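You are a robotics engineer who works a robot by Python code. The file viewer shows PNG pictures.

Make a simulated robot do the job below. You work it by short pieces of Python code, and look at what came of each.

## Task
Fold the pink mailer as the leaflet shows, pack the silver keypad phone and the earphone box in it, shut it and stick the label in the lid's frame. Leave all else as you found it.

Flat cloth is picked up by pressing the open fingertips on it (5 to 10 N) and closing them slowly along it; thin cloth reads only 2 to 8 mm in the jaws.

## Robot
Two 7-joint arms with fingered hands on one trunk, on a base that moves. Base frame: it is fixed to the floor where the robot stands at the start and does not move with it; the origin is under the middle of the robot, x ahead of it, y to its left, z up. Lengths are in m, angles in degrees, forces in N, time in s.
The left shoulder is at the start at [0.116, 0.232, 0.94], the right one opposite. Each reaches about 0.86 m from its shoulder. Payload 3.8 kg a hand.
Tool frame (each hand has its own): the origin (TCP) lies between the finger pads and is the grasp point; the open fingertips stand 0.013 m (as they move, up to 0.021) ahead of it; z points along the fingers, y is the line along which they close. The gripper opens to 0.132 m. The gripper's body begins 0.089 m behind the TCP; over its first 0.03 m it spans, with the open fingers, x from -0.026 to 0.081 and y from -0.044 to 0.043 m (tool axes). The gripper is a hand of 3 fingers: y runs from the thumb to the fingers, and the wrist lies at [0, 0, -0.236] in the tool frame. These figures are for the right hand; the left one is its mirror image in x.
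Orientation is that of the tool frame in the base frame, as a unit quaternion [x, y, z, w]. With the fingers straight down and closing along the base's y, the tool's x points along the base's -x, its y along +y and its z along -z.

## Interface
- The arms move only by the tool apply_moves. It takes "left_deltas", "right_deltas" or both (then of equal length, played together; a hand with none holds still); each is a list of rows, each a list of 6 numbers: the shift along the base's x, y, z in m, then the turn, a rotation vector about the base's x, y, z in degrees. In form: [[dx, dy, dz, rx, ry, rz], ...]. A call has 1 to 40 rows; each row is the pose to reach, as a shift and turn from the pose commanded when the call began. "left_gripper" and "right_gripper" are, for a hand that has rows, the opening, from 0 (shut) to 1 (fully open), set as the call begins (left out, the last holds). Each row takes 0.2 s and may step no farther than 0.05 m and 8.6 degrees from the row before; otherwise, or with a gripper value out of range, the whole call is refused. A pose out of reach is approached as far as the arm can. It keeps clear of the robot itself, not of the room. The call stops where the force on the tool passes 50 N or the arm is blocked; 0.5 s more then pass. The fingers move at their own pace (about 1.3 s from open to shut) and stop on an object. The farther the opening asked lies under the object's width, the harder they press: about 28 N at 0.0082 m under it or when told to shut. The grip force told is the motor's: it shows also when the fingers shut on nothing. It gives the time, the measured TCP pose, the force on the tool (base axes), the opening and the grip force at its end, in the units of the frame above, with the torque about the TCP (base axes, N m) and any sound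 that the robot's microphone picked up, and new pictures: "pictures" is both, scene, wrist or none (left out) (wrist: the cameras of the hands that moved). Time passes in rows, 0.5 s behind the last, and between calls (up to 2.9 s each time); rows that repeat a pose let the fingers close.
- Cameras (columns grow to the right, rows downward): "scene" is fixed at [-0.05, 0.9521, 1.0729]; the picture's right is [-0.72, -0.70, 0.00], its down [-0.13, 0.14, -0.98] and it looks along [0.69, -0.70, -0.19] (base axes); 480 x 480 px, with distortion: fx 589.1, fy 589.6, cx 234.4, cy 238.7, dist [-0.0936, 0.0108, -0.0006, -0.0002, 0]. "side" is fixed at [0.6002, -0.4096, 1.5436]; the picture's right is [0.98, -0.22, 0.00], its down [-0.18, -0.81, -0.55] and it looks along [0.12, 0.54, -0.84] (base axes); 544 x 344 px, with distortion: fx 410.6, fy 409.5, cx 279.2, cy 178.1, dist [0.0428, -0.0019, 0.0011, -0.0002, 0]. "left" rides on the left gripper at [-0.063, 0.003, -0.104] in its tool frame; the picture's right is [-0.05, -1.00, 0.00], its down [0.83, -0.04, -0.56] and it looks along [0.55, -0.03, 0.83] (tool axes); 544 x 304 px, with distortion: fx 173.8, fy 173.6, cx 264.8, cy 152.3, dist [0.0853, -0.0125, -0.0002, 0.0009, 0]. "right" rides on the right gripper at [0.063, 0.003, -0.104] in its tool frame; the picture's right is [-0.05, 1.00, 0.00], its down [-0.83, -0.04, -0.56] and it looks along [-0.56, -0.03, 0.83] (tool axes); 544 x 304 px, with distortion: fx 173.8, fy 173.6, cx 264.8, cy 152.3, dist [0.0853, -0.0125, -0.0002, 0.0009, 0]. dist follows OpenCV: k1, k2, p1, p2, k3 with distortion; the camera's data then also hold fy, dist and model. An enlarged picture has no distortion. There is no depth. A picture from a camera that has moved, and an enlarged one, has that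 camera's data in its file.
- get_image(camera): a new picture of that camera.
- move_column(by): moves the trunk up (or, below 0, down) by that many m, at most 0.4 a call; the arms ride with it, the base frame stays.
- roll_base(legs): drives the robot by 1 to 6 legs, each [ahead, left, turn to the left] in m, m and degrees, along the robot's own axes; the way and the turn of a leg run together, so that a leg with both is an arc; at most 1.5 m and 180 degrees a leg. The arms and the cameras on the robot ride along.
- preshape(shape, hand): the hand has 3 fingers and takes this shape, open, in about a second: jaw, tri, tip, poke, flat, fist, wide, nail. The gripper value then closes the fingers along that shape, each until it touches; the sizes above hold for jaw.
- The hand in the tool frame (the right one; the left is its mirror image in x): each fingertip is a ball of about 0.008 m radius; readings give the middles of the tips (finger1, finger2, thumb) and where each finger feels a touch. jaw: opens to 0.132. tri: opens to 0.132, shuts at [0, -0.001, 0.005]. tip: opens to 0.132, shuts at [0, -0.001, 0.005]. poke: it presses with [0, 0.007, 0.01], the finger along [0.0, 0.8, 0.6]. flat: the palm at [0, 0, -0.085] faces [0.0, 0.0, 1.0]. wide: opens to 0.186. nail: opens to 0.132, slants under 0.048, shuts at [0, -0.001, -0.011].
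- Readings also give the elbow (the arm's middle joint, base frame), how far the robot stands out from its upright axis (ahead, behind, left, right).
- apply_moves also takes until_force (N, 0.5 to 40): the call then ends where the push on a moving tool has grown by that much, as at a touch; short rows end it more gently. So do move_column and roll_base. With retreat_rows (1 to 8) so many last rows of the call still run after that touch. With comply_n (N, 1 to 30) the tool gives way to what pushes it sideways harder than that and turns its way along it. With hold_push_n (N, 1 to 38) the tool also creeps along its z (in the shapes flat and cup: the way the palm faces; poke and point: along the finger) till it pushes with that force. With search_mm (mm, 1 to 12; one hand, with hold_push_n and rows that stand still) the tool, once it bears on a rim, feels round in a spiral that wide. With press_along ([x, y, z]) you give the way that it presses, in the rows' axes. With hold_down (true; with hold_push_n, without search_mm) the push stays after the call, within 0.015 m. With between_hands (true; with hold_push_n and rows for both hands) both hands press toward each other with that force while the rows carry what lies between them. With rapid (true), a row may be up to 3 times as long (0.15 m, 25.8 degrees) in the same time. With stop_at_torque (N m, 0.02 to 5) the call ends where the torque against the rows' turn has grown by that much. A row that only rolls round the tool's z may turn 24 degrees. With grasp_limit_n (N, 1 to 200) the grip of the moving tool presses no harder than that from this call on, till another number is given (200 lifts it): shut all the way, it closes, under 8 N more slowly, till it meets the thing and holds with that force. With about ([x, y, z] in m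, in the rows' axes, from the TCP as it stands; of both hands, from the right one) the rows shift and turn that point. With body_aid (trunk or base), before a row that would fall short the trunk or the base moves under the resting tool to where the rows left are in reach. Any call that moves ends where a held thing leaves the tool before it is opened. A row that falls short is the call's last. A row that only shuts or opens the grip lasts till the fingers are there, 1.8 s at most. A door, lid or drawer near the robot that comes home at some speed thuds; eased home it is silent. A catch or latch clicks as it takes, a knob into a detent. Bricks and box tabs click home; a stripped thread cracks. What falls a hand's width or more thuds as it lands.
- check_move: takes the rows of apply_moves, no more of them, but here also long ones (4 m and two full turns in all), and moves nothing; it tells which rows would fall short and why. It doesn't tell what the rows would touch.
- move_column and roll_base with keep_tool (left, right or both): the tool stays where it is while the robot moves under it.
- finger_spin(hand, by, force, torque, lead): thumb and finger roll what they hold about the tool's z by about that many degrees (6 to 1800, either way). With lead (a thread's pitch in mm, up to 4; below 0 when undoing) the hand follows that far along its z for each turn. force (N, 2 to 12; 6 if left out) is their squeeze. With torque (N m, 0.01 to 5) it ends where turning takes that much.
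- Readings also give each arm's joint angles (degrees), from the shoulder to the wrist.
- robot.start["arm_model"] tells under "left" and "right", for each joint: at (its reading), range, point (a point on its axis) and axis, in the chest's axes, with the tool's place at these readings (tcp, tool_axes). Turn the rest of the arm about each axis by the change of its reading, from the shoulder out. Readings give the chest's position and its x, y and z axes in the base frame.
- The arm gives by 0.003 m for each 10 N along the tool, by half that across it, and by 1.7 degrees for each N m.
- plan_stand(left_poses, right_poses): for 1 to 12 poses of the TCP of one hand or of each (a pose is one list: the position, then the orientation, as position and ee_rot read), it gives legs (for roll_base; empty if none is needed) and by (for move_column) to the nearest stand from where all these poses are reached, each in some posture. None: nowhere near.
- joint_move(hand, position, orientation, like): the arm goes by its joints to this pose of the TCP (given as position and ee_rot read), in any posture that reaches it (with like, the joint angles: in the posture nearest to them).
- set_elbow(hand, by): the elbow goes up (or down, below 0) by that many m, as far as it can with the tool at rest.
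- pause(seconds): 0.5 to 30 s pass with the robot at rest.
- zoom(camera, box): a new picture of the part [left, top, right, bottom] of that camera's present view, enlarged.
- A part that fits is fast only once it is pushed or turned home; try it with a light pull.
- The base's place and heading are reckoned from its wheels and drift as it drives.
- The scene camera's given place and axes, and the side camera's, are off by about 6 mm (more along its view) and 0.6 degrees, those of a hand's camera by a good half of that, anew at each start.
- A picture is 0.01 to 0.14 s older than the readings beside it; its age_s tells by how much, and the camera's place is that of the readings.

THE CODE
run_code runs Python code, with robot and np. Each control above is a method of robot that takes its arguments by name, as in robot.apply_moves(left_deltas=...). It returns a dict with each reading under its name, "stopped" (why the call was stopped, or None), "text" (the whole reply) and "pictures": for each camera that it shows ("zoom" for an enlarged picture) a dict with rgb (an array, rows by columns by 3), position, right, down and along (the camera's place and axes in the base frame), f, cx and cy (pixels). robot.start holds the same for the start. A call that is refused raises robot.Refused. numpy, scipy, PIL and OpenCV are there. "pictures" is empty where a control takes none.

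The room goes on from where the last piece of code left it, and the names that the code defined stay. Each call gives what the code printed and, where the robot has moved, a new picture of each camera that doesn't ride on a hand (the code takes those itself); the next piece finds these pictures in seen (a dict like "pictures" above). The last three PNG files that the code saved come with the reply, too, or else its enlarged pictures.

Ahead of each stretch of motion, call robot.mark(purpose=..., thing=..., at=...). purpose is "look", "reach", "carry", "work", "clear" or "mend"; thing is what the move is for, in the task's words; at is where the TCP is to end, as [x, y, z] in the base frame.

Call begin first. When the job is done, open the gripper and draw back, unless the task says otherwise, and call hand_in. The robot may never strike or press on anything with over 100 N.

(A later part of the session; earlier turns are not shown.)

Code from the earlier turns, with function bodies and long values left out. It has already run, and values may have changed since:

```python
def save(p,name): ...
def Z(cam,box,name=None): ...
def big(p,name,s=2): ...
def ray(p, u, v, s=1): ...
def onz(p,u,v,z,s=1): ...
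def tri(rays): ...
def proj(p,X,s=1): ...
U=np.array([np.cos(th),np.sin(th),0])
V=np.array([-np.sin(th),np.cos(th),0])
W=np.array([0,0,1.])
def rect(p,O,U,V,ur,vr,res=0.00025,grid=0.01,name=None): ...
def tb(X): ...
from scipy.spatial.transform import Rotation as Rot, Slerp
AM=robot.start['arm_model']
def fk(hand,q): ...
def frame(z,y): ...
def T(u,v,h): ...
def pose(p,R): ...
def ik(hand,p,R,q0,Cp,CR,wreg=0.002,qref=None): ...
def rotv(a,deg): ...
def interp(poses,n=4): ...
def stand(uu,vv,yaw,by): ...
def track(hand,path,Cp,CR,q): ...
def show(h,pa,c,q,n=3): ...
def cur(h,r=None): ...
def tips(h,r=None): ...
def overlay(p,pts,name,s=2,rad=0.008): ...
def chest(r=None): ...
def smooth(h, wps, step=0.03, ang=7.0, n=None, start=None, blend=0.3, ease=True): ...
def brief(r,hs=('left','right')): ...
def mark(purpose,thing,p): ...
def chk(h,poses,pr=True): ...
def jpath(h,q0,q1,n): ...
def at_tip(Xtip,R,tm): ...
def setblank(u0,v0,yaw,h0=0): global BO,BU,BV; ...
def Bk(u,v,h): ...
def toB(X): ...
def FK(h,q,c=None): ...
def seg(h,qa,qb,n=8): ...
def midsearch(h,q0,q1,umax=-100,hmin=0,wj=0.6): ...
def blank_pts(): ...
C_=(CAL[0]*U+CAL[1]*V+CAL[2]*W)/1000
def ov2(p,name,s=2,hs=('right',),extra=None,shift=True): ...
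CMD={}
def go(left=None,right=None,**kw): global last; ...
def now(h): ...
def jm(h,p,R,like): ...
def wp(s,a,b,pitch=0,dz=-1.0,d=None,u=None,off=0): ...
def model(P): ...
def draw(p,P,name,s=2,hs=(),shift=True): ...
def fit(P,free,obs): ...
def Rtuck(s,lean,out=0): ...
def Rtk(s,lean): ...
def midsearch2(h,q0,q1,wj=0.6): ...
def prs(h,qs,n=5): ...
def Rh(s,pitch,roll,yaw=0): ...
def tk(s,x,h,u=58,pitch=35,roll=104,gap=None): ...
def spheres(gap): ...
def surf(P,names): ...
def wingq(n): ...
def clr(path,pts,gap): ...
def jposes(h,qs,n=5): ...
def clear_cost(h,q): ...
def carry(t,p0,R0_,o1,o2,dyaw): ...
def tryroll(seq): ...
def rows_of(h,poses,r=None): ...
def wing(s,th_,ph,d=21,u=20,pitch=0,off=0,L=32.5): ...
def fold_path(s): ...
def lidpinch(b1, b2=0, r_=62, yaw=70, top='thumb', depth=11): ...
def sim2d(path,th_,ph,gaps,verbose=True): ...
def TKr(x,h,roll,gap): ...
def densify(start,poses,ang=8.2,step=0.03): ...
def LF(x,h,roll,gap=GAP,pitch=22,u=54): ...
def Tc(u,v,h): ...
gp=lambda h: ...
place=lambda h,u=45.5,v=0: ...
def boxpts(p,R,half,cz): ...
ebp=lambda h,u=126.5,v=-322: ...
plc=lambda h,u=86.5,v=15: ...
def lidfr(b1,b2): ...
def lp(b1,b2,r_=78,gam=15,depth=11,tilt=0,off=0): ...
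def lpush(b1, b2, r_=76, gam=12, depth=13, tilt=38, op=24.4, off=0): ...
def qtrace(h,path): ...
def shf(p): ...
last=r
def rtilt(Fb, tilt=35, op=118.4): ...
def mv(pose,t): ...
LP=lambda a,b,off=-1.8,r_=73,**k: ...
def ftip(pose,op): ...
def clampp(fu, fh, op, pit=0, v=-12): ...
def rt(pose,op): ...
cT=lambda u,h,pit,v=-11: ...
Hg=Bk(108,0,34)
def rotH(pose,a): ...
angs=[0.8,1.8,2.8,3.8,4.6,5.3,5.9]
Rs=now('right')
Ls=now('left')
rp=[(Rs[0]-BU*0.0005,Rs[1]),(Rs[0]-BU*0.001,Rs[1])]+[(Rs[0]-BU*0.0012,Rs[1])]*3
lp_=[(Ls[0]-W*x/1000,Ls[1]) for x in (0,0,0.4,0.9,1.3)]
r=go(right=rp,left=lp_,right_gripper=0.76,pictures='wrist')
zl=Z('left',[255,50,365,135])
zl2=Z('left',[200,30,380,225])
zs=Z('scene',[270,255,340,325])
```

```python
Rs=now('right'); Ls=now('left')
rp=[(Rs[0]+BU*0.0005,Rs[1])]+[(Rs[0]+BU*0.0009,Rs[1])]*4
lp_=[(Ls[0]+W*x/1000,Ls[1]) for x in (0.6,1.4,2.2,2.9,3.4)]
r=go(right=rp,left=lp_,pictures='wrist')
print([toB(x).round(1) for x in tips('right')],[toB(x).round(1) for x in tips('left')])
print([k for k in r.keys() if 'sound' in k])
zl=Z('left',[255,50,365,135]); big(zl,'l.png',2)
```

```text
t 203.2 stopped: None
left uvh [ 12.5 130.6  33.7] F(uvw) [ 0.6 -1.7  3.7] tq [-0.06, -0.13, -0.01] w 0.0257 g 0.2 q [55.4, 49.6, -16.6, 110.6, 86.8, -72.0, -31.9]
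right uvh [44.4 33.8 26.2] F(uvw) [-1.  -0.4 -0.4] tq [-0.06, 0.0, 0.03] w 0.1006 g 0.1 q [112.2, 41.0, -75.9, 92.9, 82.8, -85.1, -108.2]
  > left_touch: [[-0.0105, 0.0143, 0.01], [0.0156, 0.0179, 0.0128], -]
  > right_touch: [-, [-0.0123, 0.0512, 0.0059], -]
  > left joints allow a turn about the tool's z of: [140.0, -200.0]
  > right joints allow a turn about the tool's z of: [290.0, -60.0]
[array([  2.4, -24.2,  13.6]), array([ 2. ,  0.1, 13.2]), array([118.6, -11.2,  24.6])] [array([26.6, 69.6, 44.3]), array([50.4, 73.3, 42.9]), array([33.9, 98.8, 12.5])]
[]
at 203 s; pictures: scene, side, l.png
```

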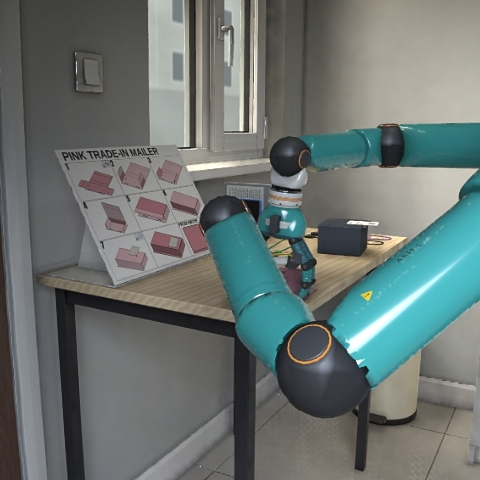

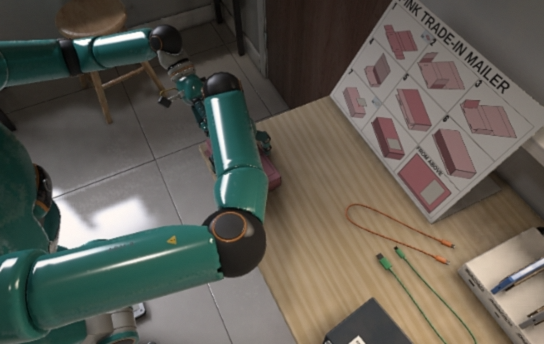

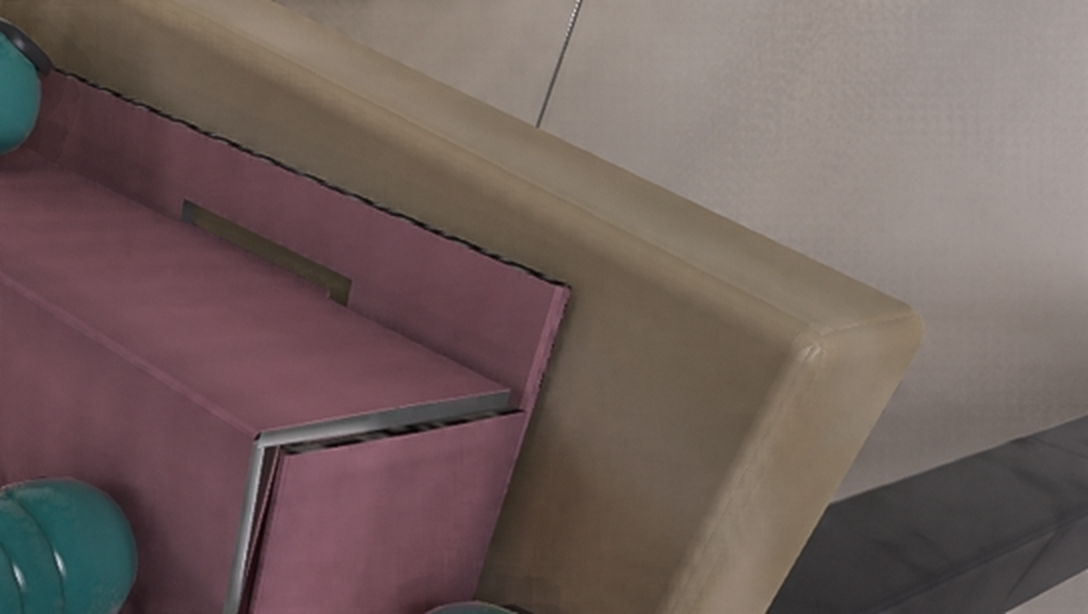

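```python
zl=Z('left',[283,70,353,115]); big(zl,'l.png',2)
zs=Z('scene',[290,275,325,310]); big(zs,'c.png',2)
```

```text
at 203 s; pictures: l.png, c.png
```

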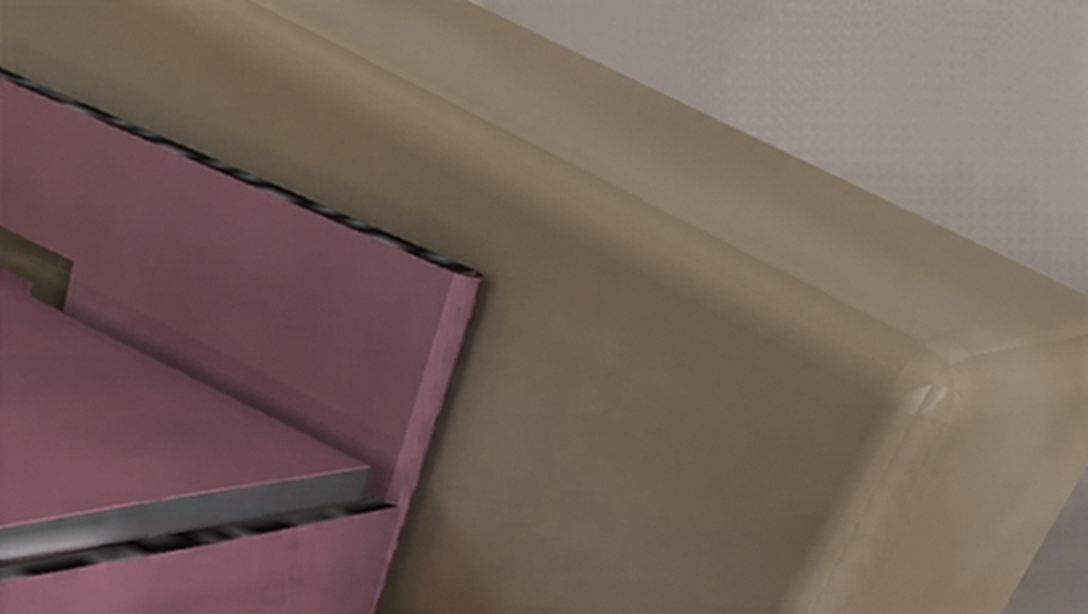

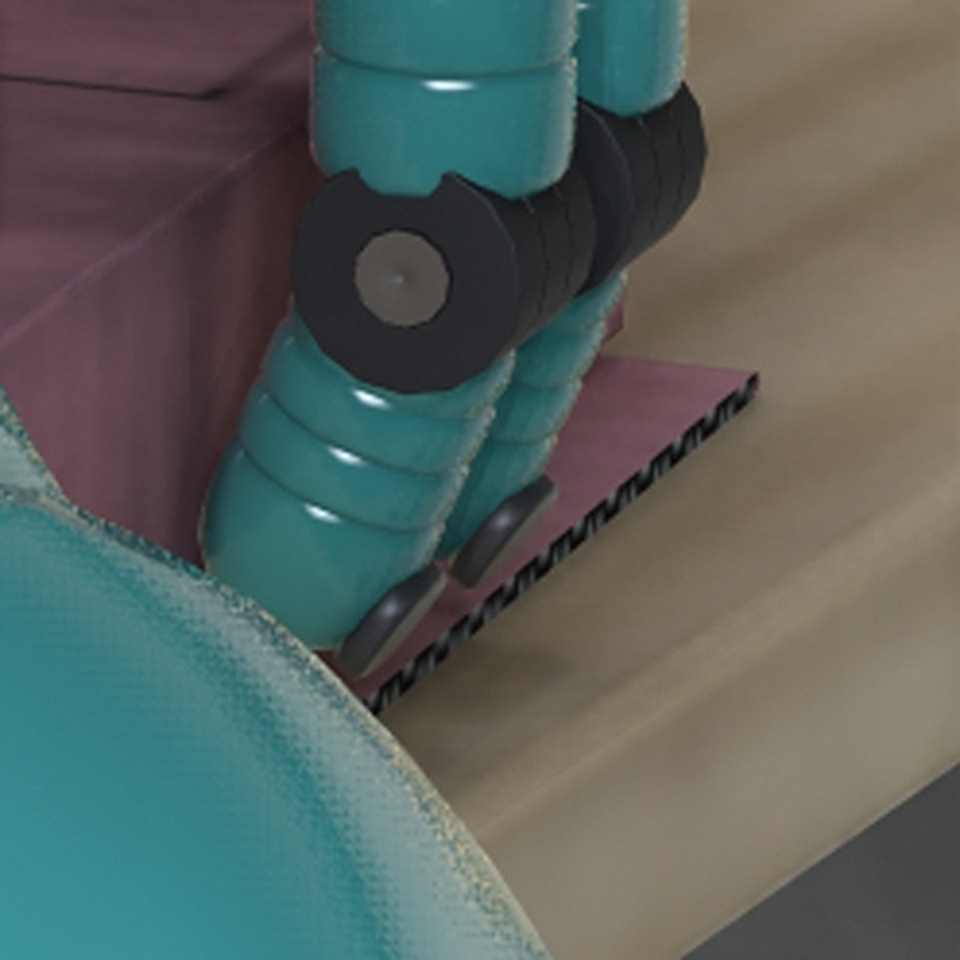

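```python
Rs=now('right'); Ls=now('left')
rp=[(Rs[0]-BU*0.0008,Rs[1])]+[(Rs[0]-BU*0.0015,Rs[1])]*7
lp_=[(Ls[0]-W*x/1000,Ls[1]) for x in (0,0,0.8,2,3.5,5,6.5,7.5)]
r=go(right=rp,left=lp_,pictures='wrist')
print([toB(x).round(1) for x in tips('right')],[toB(x).round(1) for x in tips('left')])
print([(k,r[k]) for k in r.keys() if 'sound' in k or 'hear' in k])
zl=Z('left',[255,50,365,135]); big(zl,'l.png',2)
zl=Z('left',[260,70,330,115]); big(zl,'a.png',2)
zs=Z('scene',[290,275,325,310]); big(zs,'c.png',2)
```

```text
t 205.2 stopped: None
left uvh [ 12.8 130.3  31.5] F(uvw) [-1.3  1.2 11.5] tq [-0.19, -0.27, 0.01] w 0.0283 g 0.1 q [54.7, 49.5, -16.5, 110.5, 86.7, -71.2, -32.9]
right uvh [42.5 34.2 26.6] F(uvw) [ 1.1 -0.2  0.2] tq [0.01, 0.01, 0.02] w 0.1009 g 0.0 q [112.1, 41.2, -75.9, 93.4, 82.7, -85.1, -107.9]
  > left_touch: [[-0.0113, 0.0163, 0.0097], [0.016, 0.021, 0.0125], -]
  > right_touch: [-, -, [-0.0001, -0.052, -0.002]]
  > left joints allow a turn about the tool's z of: [140.0, -220.0]
  > right joints allow a turn about the tool's z of: [290.0, -60.0]
[array([  0.5, -23.4,  14.1]), array([-0. ,  1.7, 13. ]), array([117. , -10.8,  26.3])] [array([27.2, 68.1, 43.8]), array([50.3, 71.1, 42.9]), array([34.3, 98.2, 10.2])]
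[]
at 205 s; pictures: scene, side, l.png, a.png, c.png
```

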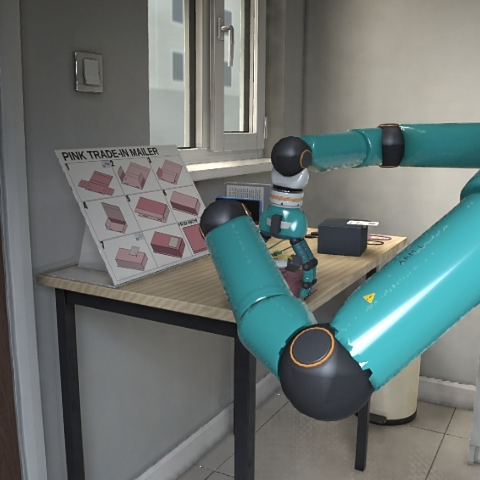

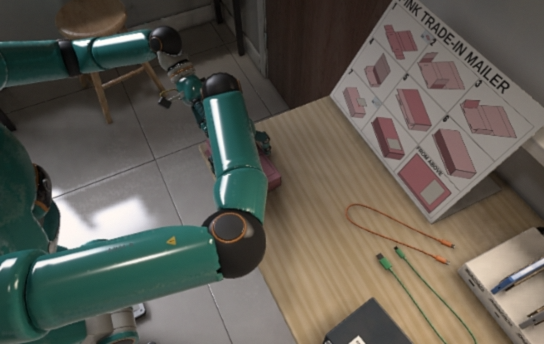

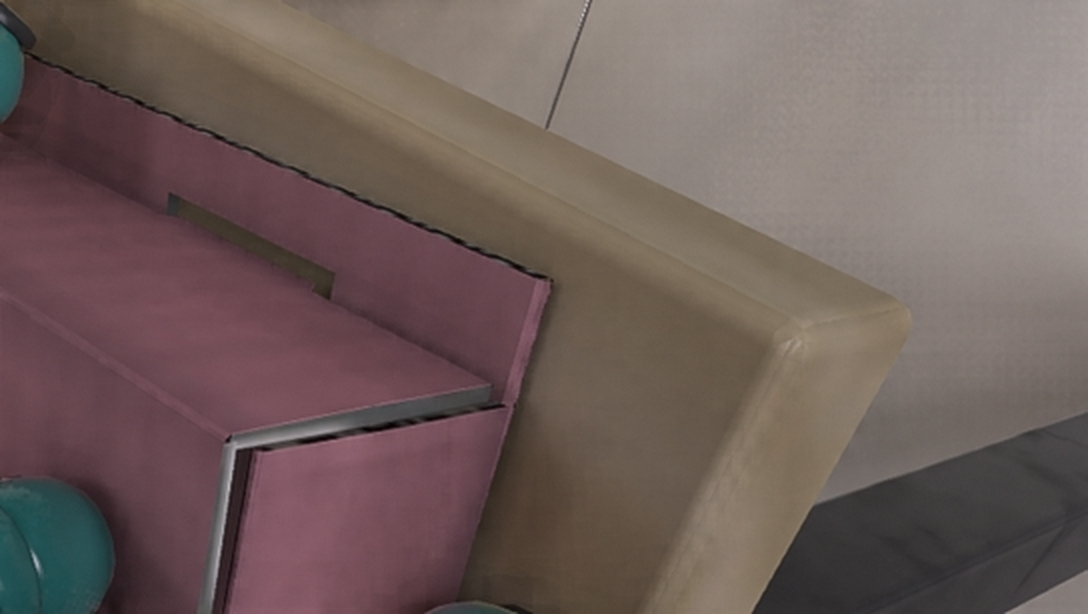

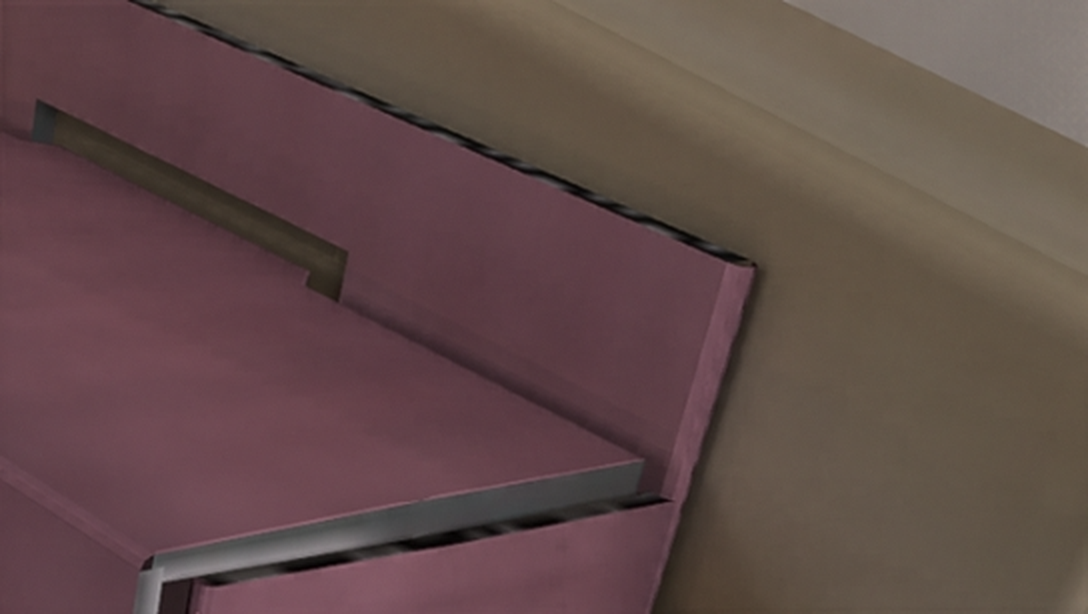

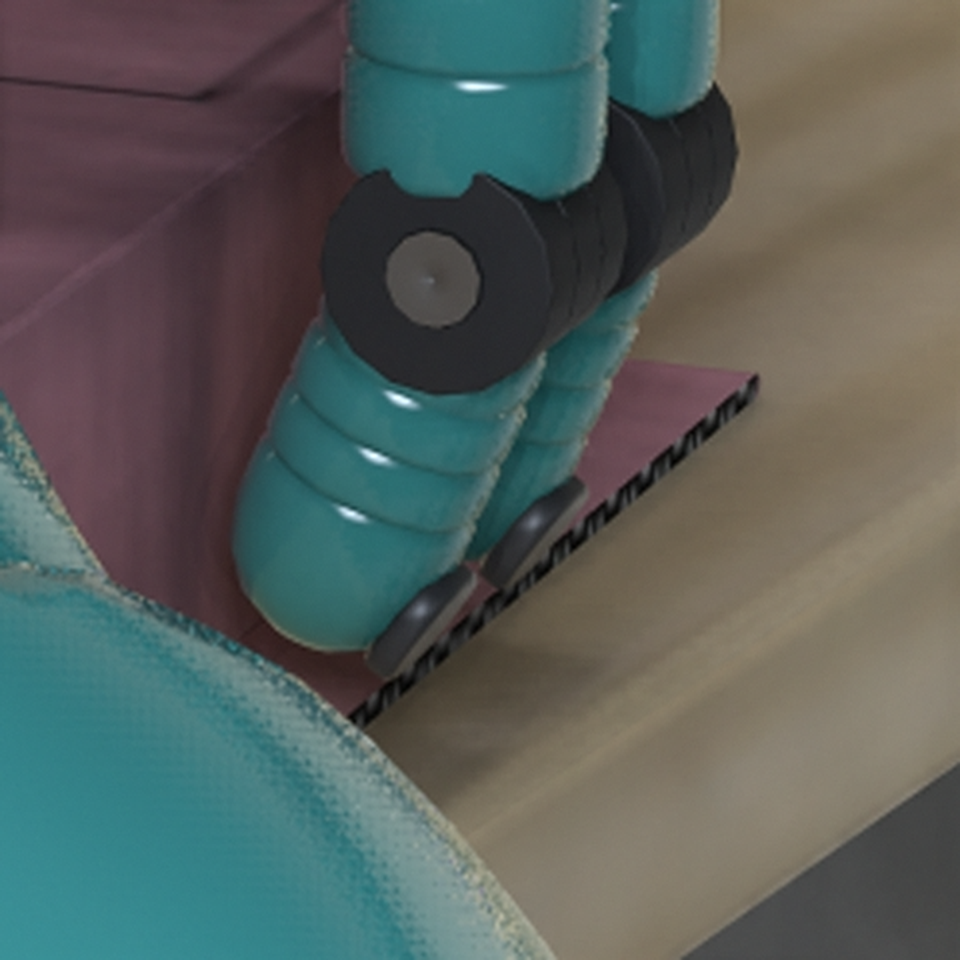

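```python
Ls=now('left')
lp_=[(Ls[0]+W*x/1000,Ls[1]) for x in (2.5,5,6.5,7.5,8.3,8.8)]
r=go(left=lp_,pictures='wrist')
print([toB(x).round(1) for x in tips('right')],[toB(x).round(1) for x in tips('left')])
print([(k,r[k]) for k in r.keys() if 'sound' in k or 'hear' in k])
zl=Z('left',[260,70,330,115]); big(zl,'a.png',2)
zs=Z('scene',[290,275,325,310]); big(zs,'c.png',2)
```

```text
t 206.9 stopped: None
left uvh [ 12.1 130.5  33.6] F(uvw) [ 0.8 -1.4  3.9] tq [-0.04, -0.09, -0.03] w 0.0263 g 0.0 q [55.6, 49.8, -16.6, 110.7, 86.9, -72.1, -31.7]
right uvh [42.9 34.  26.4] F(uvw) [-0.5 -0.2 -0.1] tq [-0.01, 0.0, -0.01] w 0.1005 g 0.0 q [112.1, 41.2, -75.9, 93.4, 82.8, -85.2, -107.9]
  > left_touch: [-, [0.0149, 0.0147, 0.0125], -]
  > right_touch: [-, -, [0.0004, -0.051, -0.0017]]
  > left joints allow a turn about the tool's z of: [140.0, -200.0]
  > heard: click, click
[array([  0.9, -23.7,  13.8]), array([ 0.4,  0.6, 13.6]), array([116.8, -11.1,  25.7])] [array([26.8, 70.3, 44.1]), array([51. , 74.6, 40.6]), array([33.5, 98.7, 12.4])]
[('heard', 'click, click')]
at 207 s; pictures: scene, side, a.png, c.png
```

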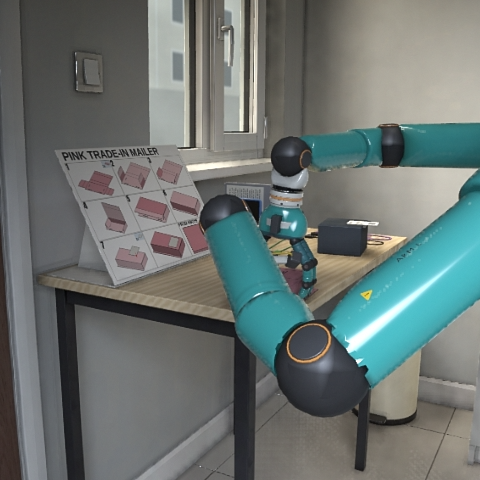

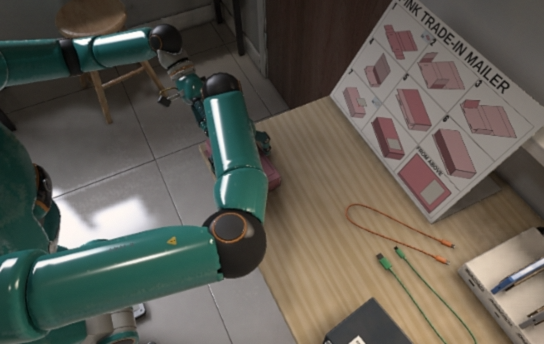

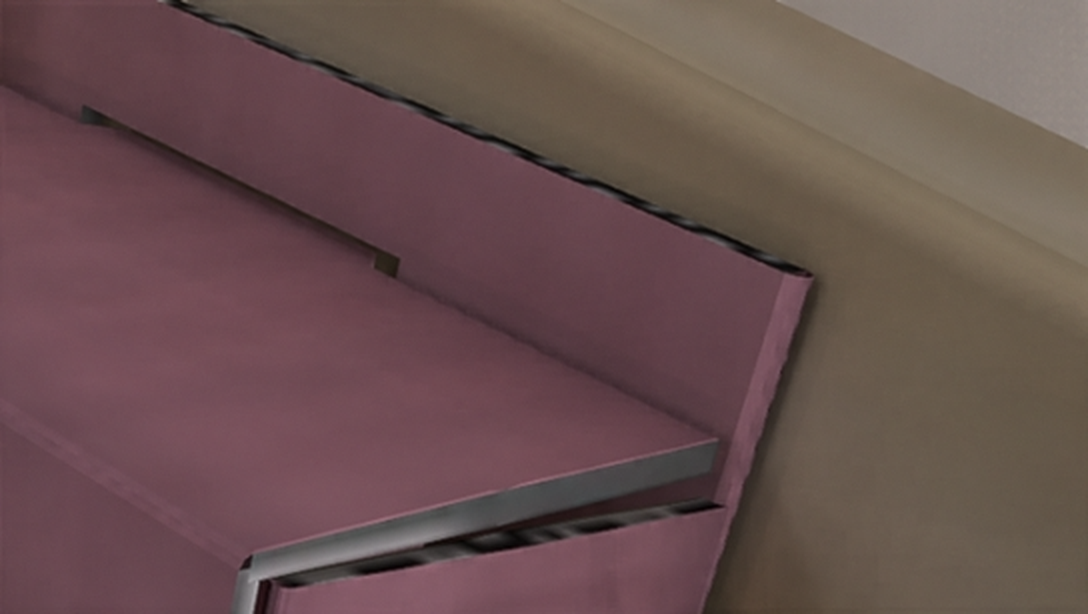

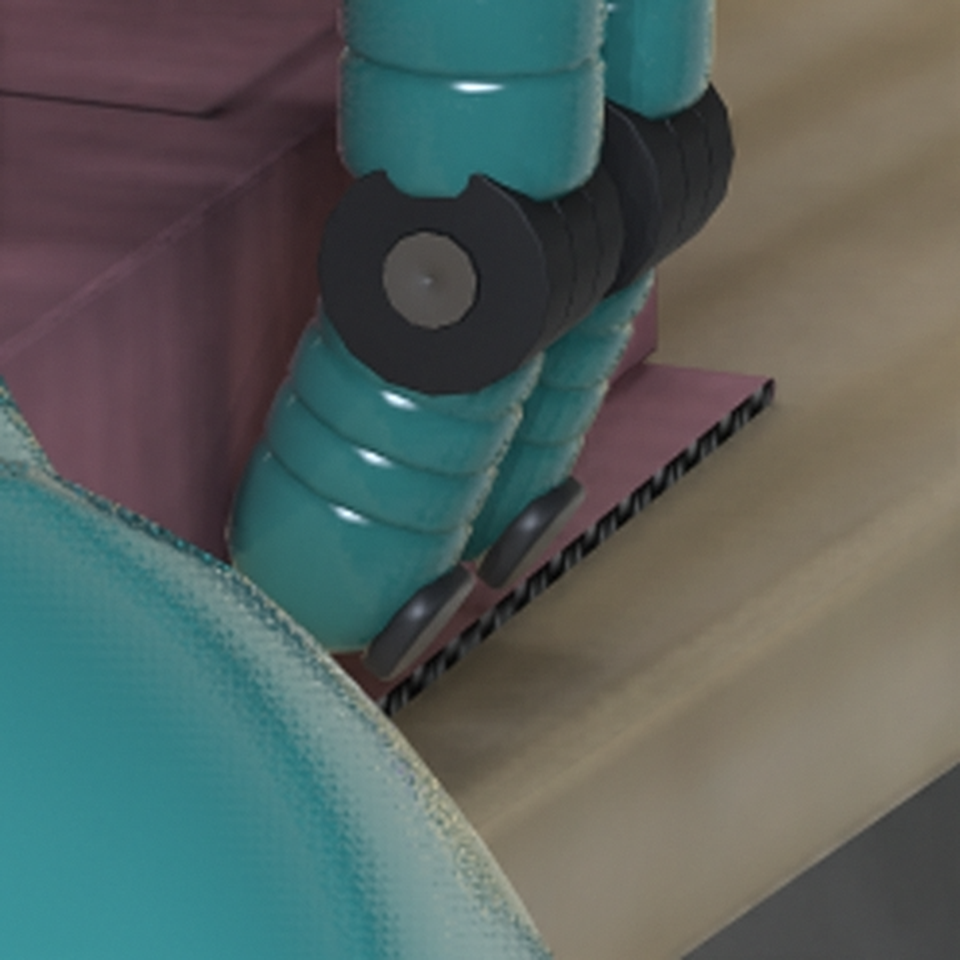

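```python
Ls=now('left')
lp_=[(Ls[0]+W*x/1000+BV*y/1000,Ls[1]) for x,y in ((1.5,0),(4,0.3),(8,1.5),(13,4))]
mark('clear','lid of the pink mailer',lp_[-1][0])
r=go(left=lp_,pictures='wrist')
print([(k,r[k]) for k in r.keys() if 'hear' in k])
zl=Z('left',[225,30,385,215]); big(zl,'l.png',2)
zl=Z('left',[275,65,365,125]); big(zl,'a.png',2)
zs=Z('scene',[290,275,325,310]); big(zs,'c.png',2)
```

```text
t 208.0 stopped: None
left uvh [ 12.  134.7  45.6] F(uvw) [ 0.3 -0.5 -0.1] tq [-0.01, 0.0, -0.03] w 0.0265 g 0.1 q [56.2, 50.9, -15.6, 111.3, 88.1, -73.2, -30.6]
right uvh [43.  34.  26.5] F(uvw) [-0.1 -0.5  0.5] tq [0.0, 0.0, -0.03] w 0.1006 g 0.1 q [112.1, 41.2, -75.9, 93.5, 82.8, -85.2, -107.9]
  > left joints allow a turn about the tool's z of: [140.0, -200.0]
[]
at 208 s; pictures: scene, side, l.png, a.png, c.png
```

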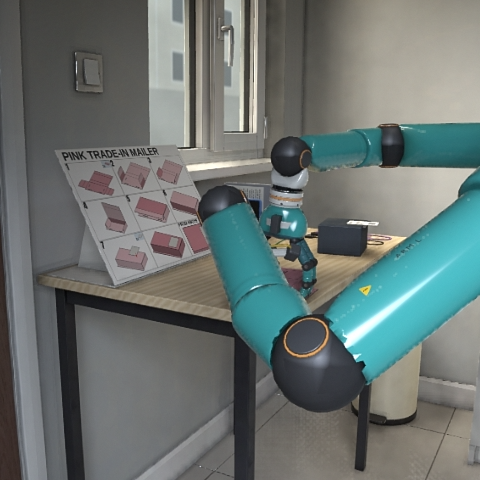

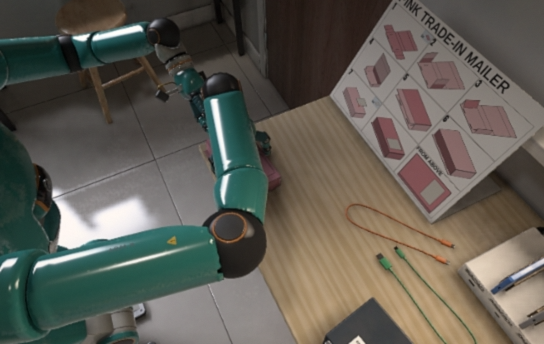

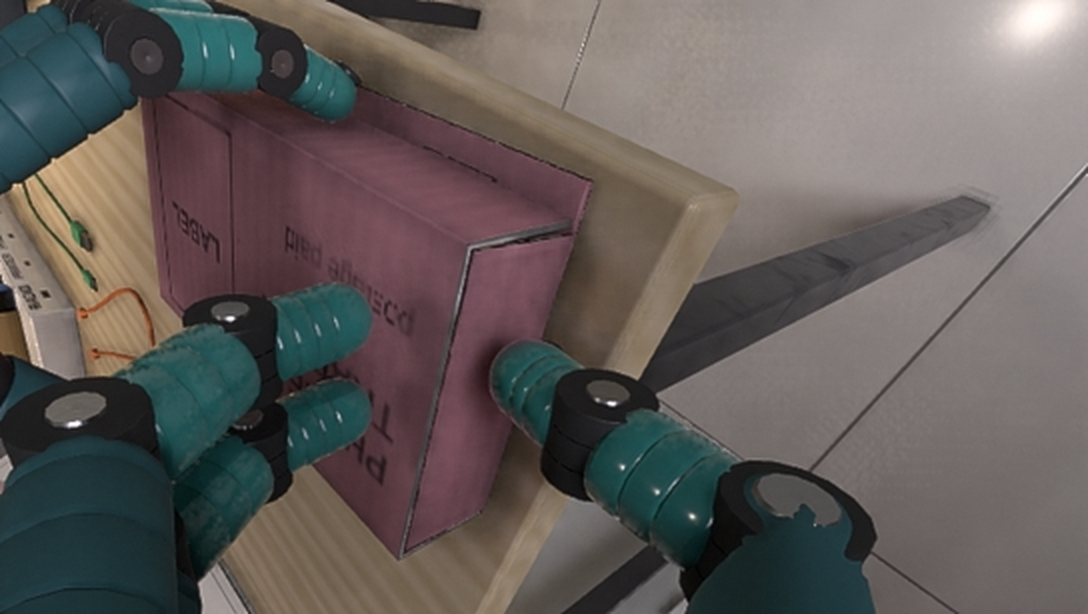

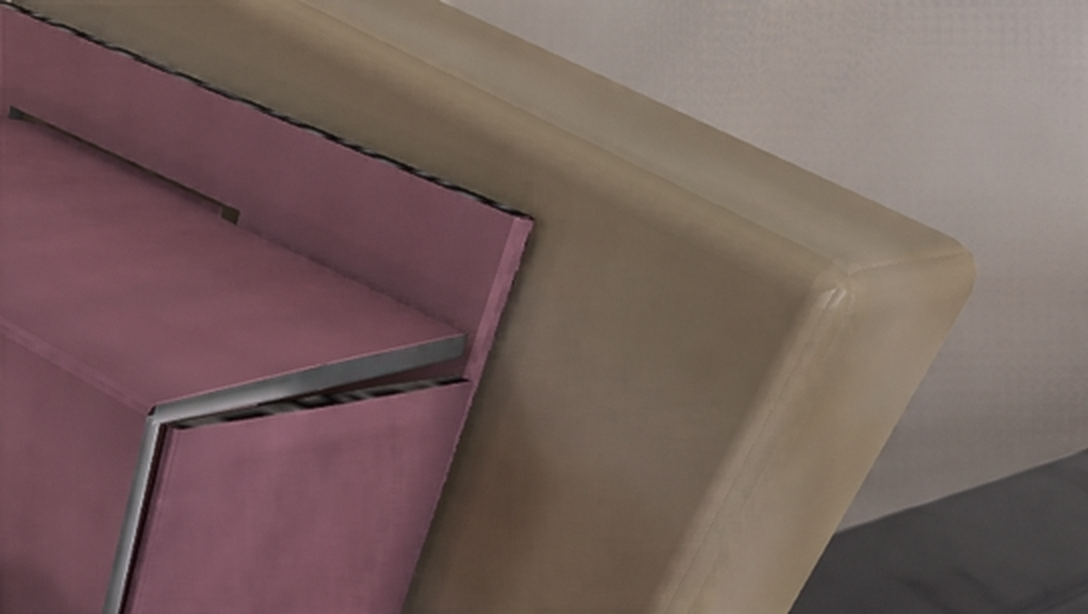

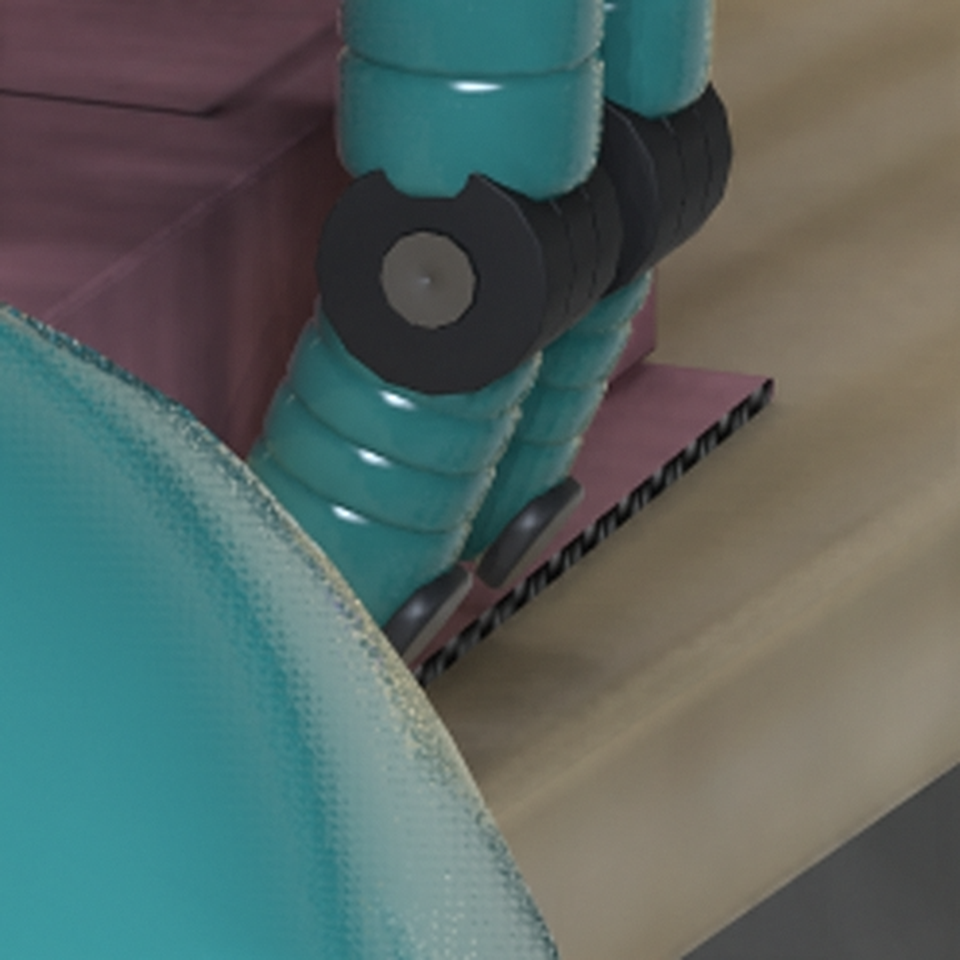

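```python
zs=Z('scene',[312,195,392,275]); big(zs,'c.png',2)
zd=Z('side',[335,40,405,130]); big(zd,'a.png',2)
zd2=Z('side',[310,280,410,344]); big(zd2,'b.png',2)
```

```text
at 208 s; pictures: c.png, a.png, b.png
```

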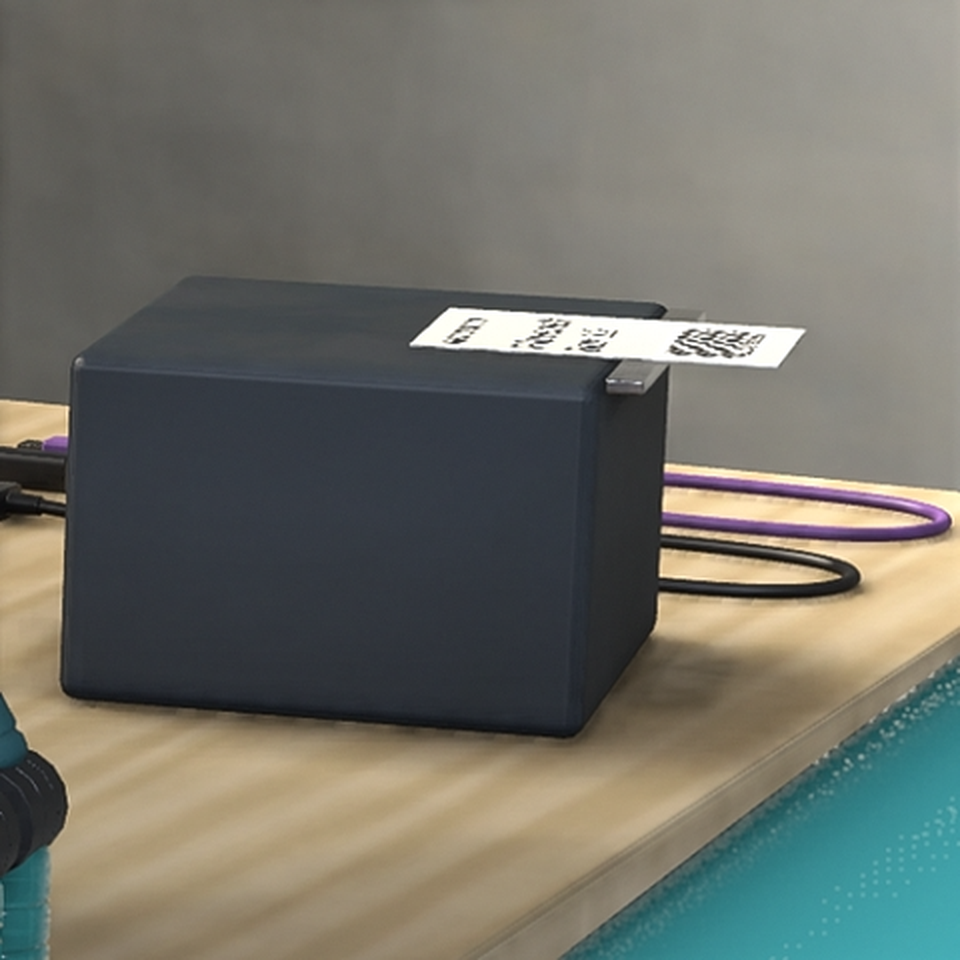

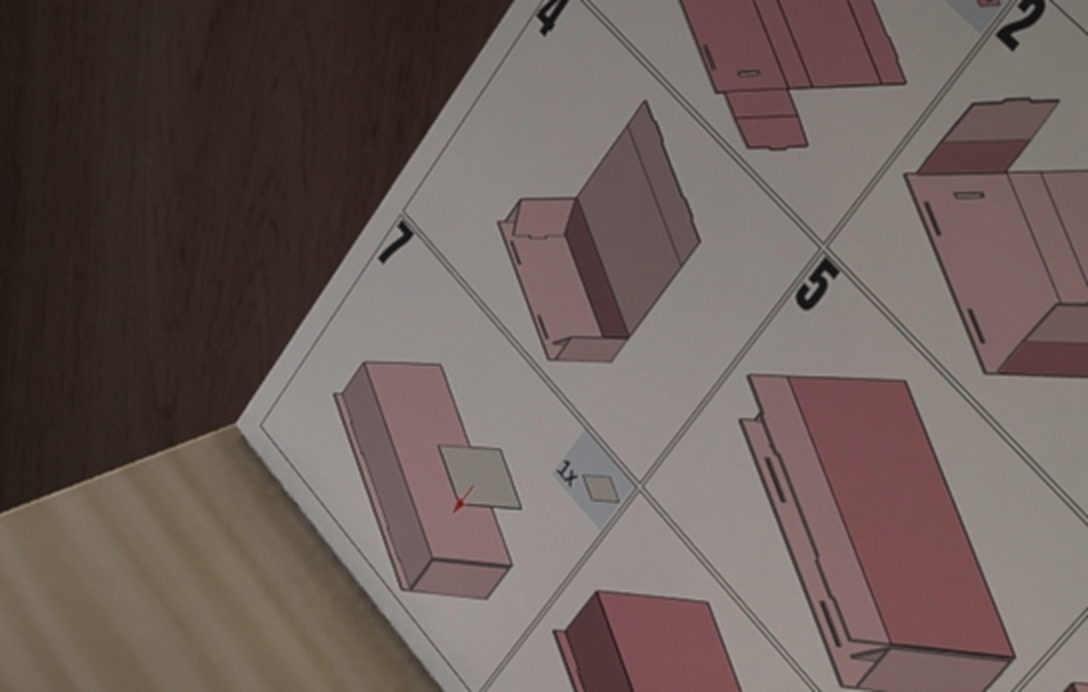

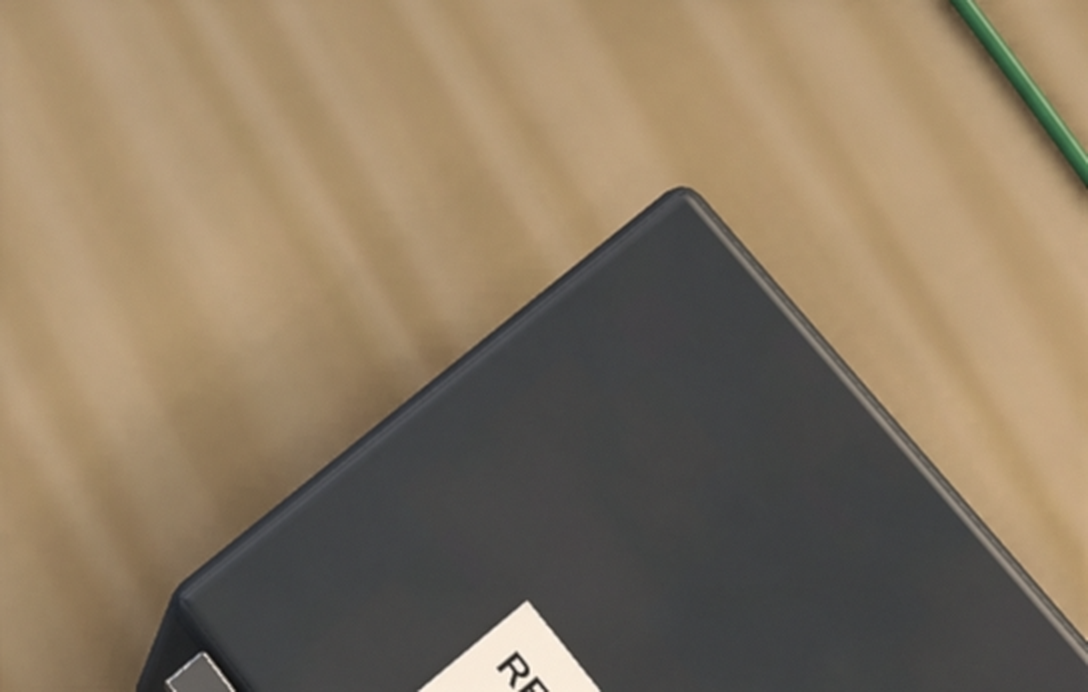

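```python
def rr(p,uv,s=2): 
    return np.array(p['position']),ray(p,(uv[0]-0.5*(s-1))/s,(uv[1]-0.5*(s-1))/s)
```

```text
at 208 s; pictures: none, as the robot has not moved
```

```python
X,e=tri([ray(zs,409,345,2),ray(zd2,528,600,2)]); print(tb(X),e)
X2,e=tri([ray(zs,607,379,2),ray(zd2,205,654,2)]); print('bar',tb(X2),e)
X3,e=tri([ray(zs,78,355,2),ray(zd2,682,189,2)]); print('disp BL',tb(X3),e)
LC=[onz(zs,u,v,X[2],2) for u,v in ((409,345),(448,308),(806,328),(777,367))]
print([tb(c).round(1) for c in LC])
print([np.linalg.norm(LC[i]-LC[(i+1)%4])*1000 for i in range(4)])
ld=(LC[0]-LC[3]+LC[1]-LC[2]); ld/=np.linalg.norm(ld); print('axis',np.degrees(np.arctan2(ld@V,ld@U)))
print([tb(onz(zs,u,v,X2[2],2)).round(1) for u,v in ((644,381),(703,315))])
print(last['right_joint angles'],last['left_joint angles'], AM['right']['range'])
```

```text
[  68.3441 -400.7666   72.2656] [np.float64(0.0010859801123239044), np.float64(0.0010859801123241273)]
bar [  20.2015 -385.8499   71.4828] [np.float64(0.0009704964489247068), np.float64(0.0009704964489247679)]
disp BL [ 124.8747 -357.5645   71.2742] [np.float64(0.00138471583816249), np.float64(0.001384715838162345)]
[array([  70. , -402.2,   72.3]), array([  80.1, -453.6,   72.3]), array([   4.8, -467.1,   72.3]), array([  -5.3, -414.8,   72.3])]
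[np.float64(52.443195414275074), np.float64(76.49207344779168), np.float64(53.36013194051197), np.float64(76.35684737533055)]
axis 9.826849350800297
[array([  14.2, -388.3,   71.5]), array([  30.8, -477.6,   71.5])]
[112.1, 41.2, -75.9, 93.5, 82.8, -85.2, -107.9] [56.2, 50.9, -15.6, 111.3, 88.1, -73.2, -30.6] [[-66.0, 170.0], [-23.0, 147.0], [-147.0, 147.0], [2.0, 144.0], [-164.0, 164.0], [-115.0, 115.0], [-172.0, 172.0]]
at 208 s; pictures: none, as the robot has not moved
```

```python
Lf=(LC[2]+LC[3])/2+C_; ld[2]=0; ld/=np.linalg.norm(ld)
def hp(pt,axis,pitch,top='thumb',yaw=0):
    a=rotv(W,yaw)@axis; z=a*np.cos(np.radians(pitch))-W*np.sin(np.radians(pitch))
    R=frame(z,-W if top=='thumb' else W); return pt-z*0.0047,R
CMD.pop('right',None); rs=now('right')
upz=(rs[0]+W*0.05,rs[1])
Cp,CR=chest()
def trace(h,path,every=3):
    q=np.array(last[h+'_joint angles'],float)
    for i,(p,R) in enumerate(path):
        q,e1,e2=ik(h,p,R,q,Cp,CR)
        if i%every==0 or i==len(path)-1: print('  ',tb(p).round(0),q.round(0),round(e1,1),round(e2,1))
for top,p1,p2 in (('thumb',15,40),('thumb',25,45),('fingers',10,30)):
    g=hp(Lf+ld*0.009,ld,p1,top); pre=(g[0]-ld*0.05,g[1])
    lay=hp(Bk(30,-43,58),BU,p2,top)
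    mid=(Tc(-10,-200,150),Slerp([0,1],Rot.from_matrix([rs[1],g[1]]))(0.55).as_matrix())
    path=[upz,mid,pre,g]
    print(top,p1,p2); t=chk('right',path+[pre,(Tc(-40,-200,110),lay[1]),lay])
    trace('right',densify(rs,path+[pre,(Tc(-40,-200,110),lay[1]),lay]),every=6)
```

```text
thumb 15 40
right hand would fall short: row 2, 3, 6, 7 (row 2: joint 4 at its end (1 is at the shoulder); short by 0.021 m and 3.0 degrees; another posture of the arm reaches the last pose; with body_aid the robot looks for a place from which the rows are in reach)
   [43. 34. 52.] [ 121.   43.  -84.   94.   91.  -81. -108.] 0.0 0.0
   [ 12. -97. 117.] [118.  75. -77. 131.  73. -78. -99.] 0.0 0.0
   [ -20. -256.  133.] [ -60.  102.   81.  144.   41.  -46. -104.] 0.4 0.1
   [ -44. -422.   84.] [-36.  69.  39. 126. -14.  -4. -91.] 0.0 0.0
   [ -47. -422.   79.] [ -13.   45.   41.  127. -104.   30.  -16.] 0.0 0.0
   [ -44. -256.  102.] [ -66.  101.   74.  144. -160.   40.   89.] 18.8 4.2
   [ -14. -101.   87.] [ -44.  145.   65.  143. -147.   74.  116.] 0.0 0.0
   [15. -1. 63.] [ -66.  147.   87.  134. -149.   65.  102.] 39.0 11.5
thumb 25 45
right hand would fall short: row 6, 7 (row 6: joint 1, 4 at its end (1 is at the shoulder); short by 0.109 m and 9.0 degrees; another posture of the arm reaches the last pose; with body_aid the robot looks for a place from which the rows are in reach)
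   [43. 34. 52.] [ 121.   43.  -84.   94.   91.  -81. -108.] 0.0 0.0
   [ 12. -97. 117.] [ 119.   74.  -77.  129.   77.  -79. -102.] 0.0 0.0
   [ -20. -256.  134.] [ 30. 147. -20. 144.  26. -19. -63.] 1.5 0.4
   [ -43. -422.   84.] [ 55. 133. -82. 131. -76. -32.  -3.] 0.0 0.0
   [ -47. -422.   80.] [ 50. 132. -79. 131. -75. -36.  -4.] 0.0 0.0
   [ -44. -256.  103.] [ 20. 147. -22. 144.  -8. -24. -34.] 22.5 5.5
   [ -14. -101.   87.] [-40. 145.  65. 141.  42. -69. -69.] 0.0 0.0
   [15. -1. 63.] [-66. 147.  90. 132.  38. -64. -82.] 38.1 11.2
fingers 10 30
right hand would fall short: row 6, 7 (row 6: joint 4 at its end (1 is at the shoulder); short by 0.123 m and 14.0 degrees; another posture of the arm reaches the last pose; with body_aid the robot looks for a place from which the rows are in reach)
   [43. 34. 52.] [ 121.   43.  -84.   94.   91.  -81. -108.] 0.0 0.0
   [ 20. -64. 107.] [102.  75. -61. 116.  97. -67. -89.] 0.0 0.0
   [  -8. -181.  144.] [ 26.  79.  16. 127. 100. -55. -73.] 0.0 0.0
   [ -30. -325.  113.] [  3.  44.  41. 126.  96. -52. -63.] 0.0 0.0
   [ -23. -445.   75.] [  4.  31.  46. 119.  86. -42. -39.] 0.0 0.0
   [ -46. -367.   87.] [ -9.  40.  36. 137.  55. -34.   1.] 0.0 0.0
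   [ -42. -201.  110.] [-66. 114.  77. 144.  16. -50.  98.] 39.5 6.8
   [  0. -51.  74.] [-66. 147.  80. 141.  15. -78. 111.] 18.4 5.9
   [14. -1. 62.] [-66. 147.  81. 136.  16. -67. 109.] 42.8 12.8
at 208 s; pictures: scene, side
```

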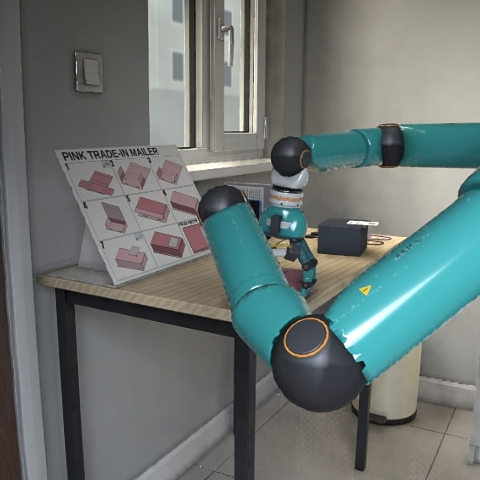

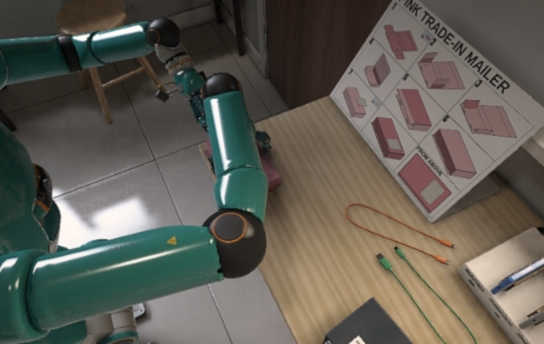

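```python
q=np.array(last['right_joint angles']); S=FK('right',q)[2]; print([tb(x).round(0) for x in S])
SH=S[1]
for j4 in (144,135,125,60,30,10):
    qq=q.copy(); qq[3]=j4; print(j4,np.linalg.norm(FK('right',qq)[2][5]-SH).round(3))
print(last['trunk travel left (down, up)'])
for top,p1,p2 in (('thumb',15,42),('fingers',8,28)):
  for yaw in (20,30,40,50):
    g=hp(Lf+ld*0.011,ld,p1,top,yaw); lay=hp(Bk(32,-43,58),BU,p2,top,yaw)
    wr=lambda x:x[0]-x[1][:,2]*0.236
    print(top,yaw,tb(wr(g)).round(0),np.linalg.norm(wr(g)-SH).round(3),tb(wr(lay)).round(0),np.linalg.norm(wr(lay)-SH).round(3))
```

```text
[array([-422., -129.,  272.]), array([-392., -189.,  286.]), array([-299., -216.,  284.]), array([ -75., -251.,  276.]), array([ -25., -165.,  270.]), array([ 20.,  32., 260.]), array([ 25.,  32., 205.])]
144 0.249
135 0.293
125 0.339
60 0.567
30 0.614
10 0.623
[-0.345, 0.136]
thumb 20 [-194. -556.  137.] 0.443 [-141.  -77.  221.] 0.283
thumb 30 [-170. -589.  137.] 0.481 [-126. -104.  221.] 0.288
thumb 40 [-142. -618.  137.] 0.518 [-105. -128.  221.] 0.301
thumb 50 [-109. -641.  137.] 0.554 [ -81. -147.  221.] 0.32
fingers 20 [-199. -559.  108.] 0.454 [-172.  -91.  173.] 0.267
fingers 30 [-175. -593.  108.] 0.492 [-153. -123.  173.] 0.273
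fingers 40 [-146. -622.  108.] 0.529 [-129. -152.  173.] 0.289
fingers 50 [-112. -646.  108.] 0.565 [-100. -175.  173.] 0.313
at 208 s; pictures: none, as the robot has not moved
```

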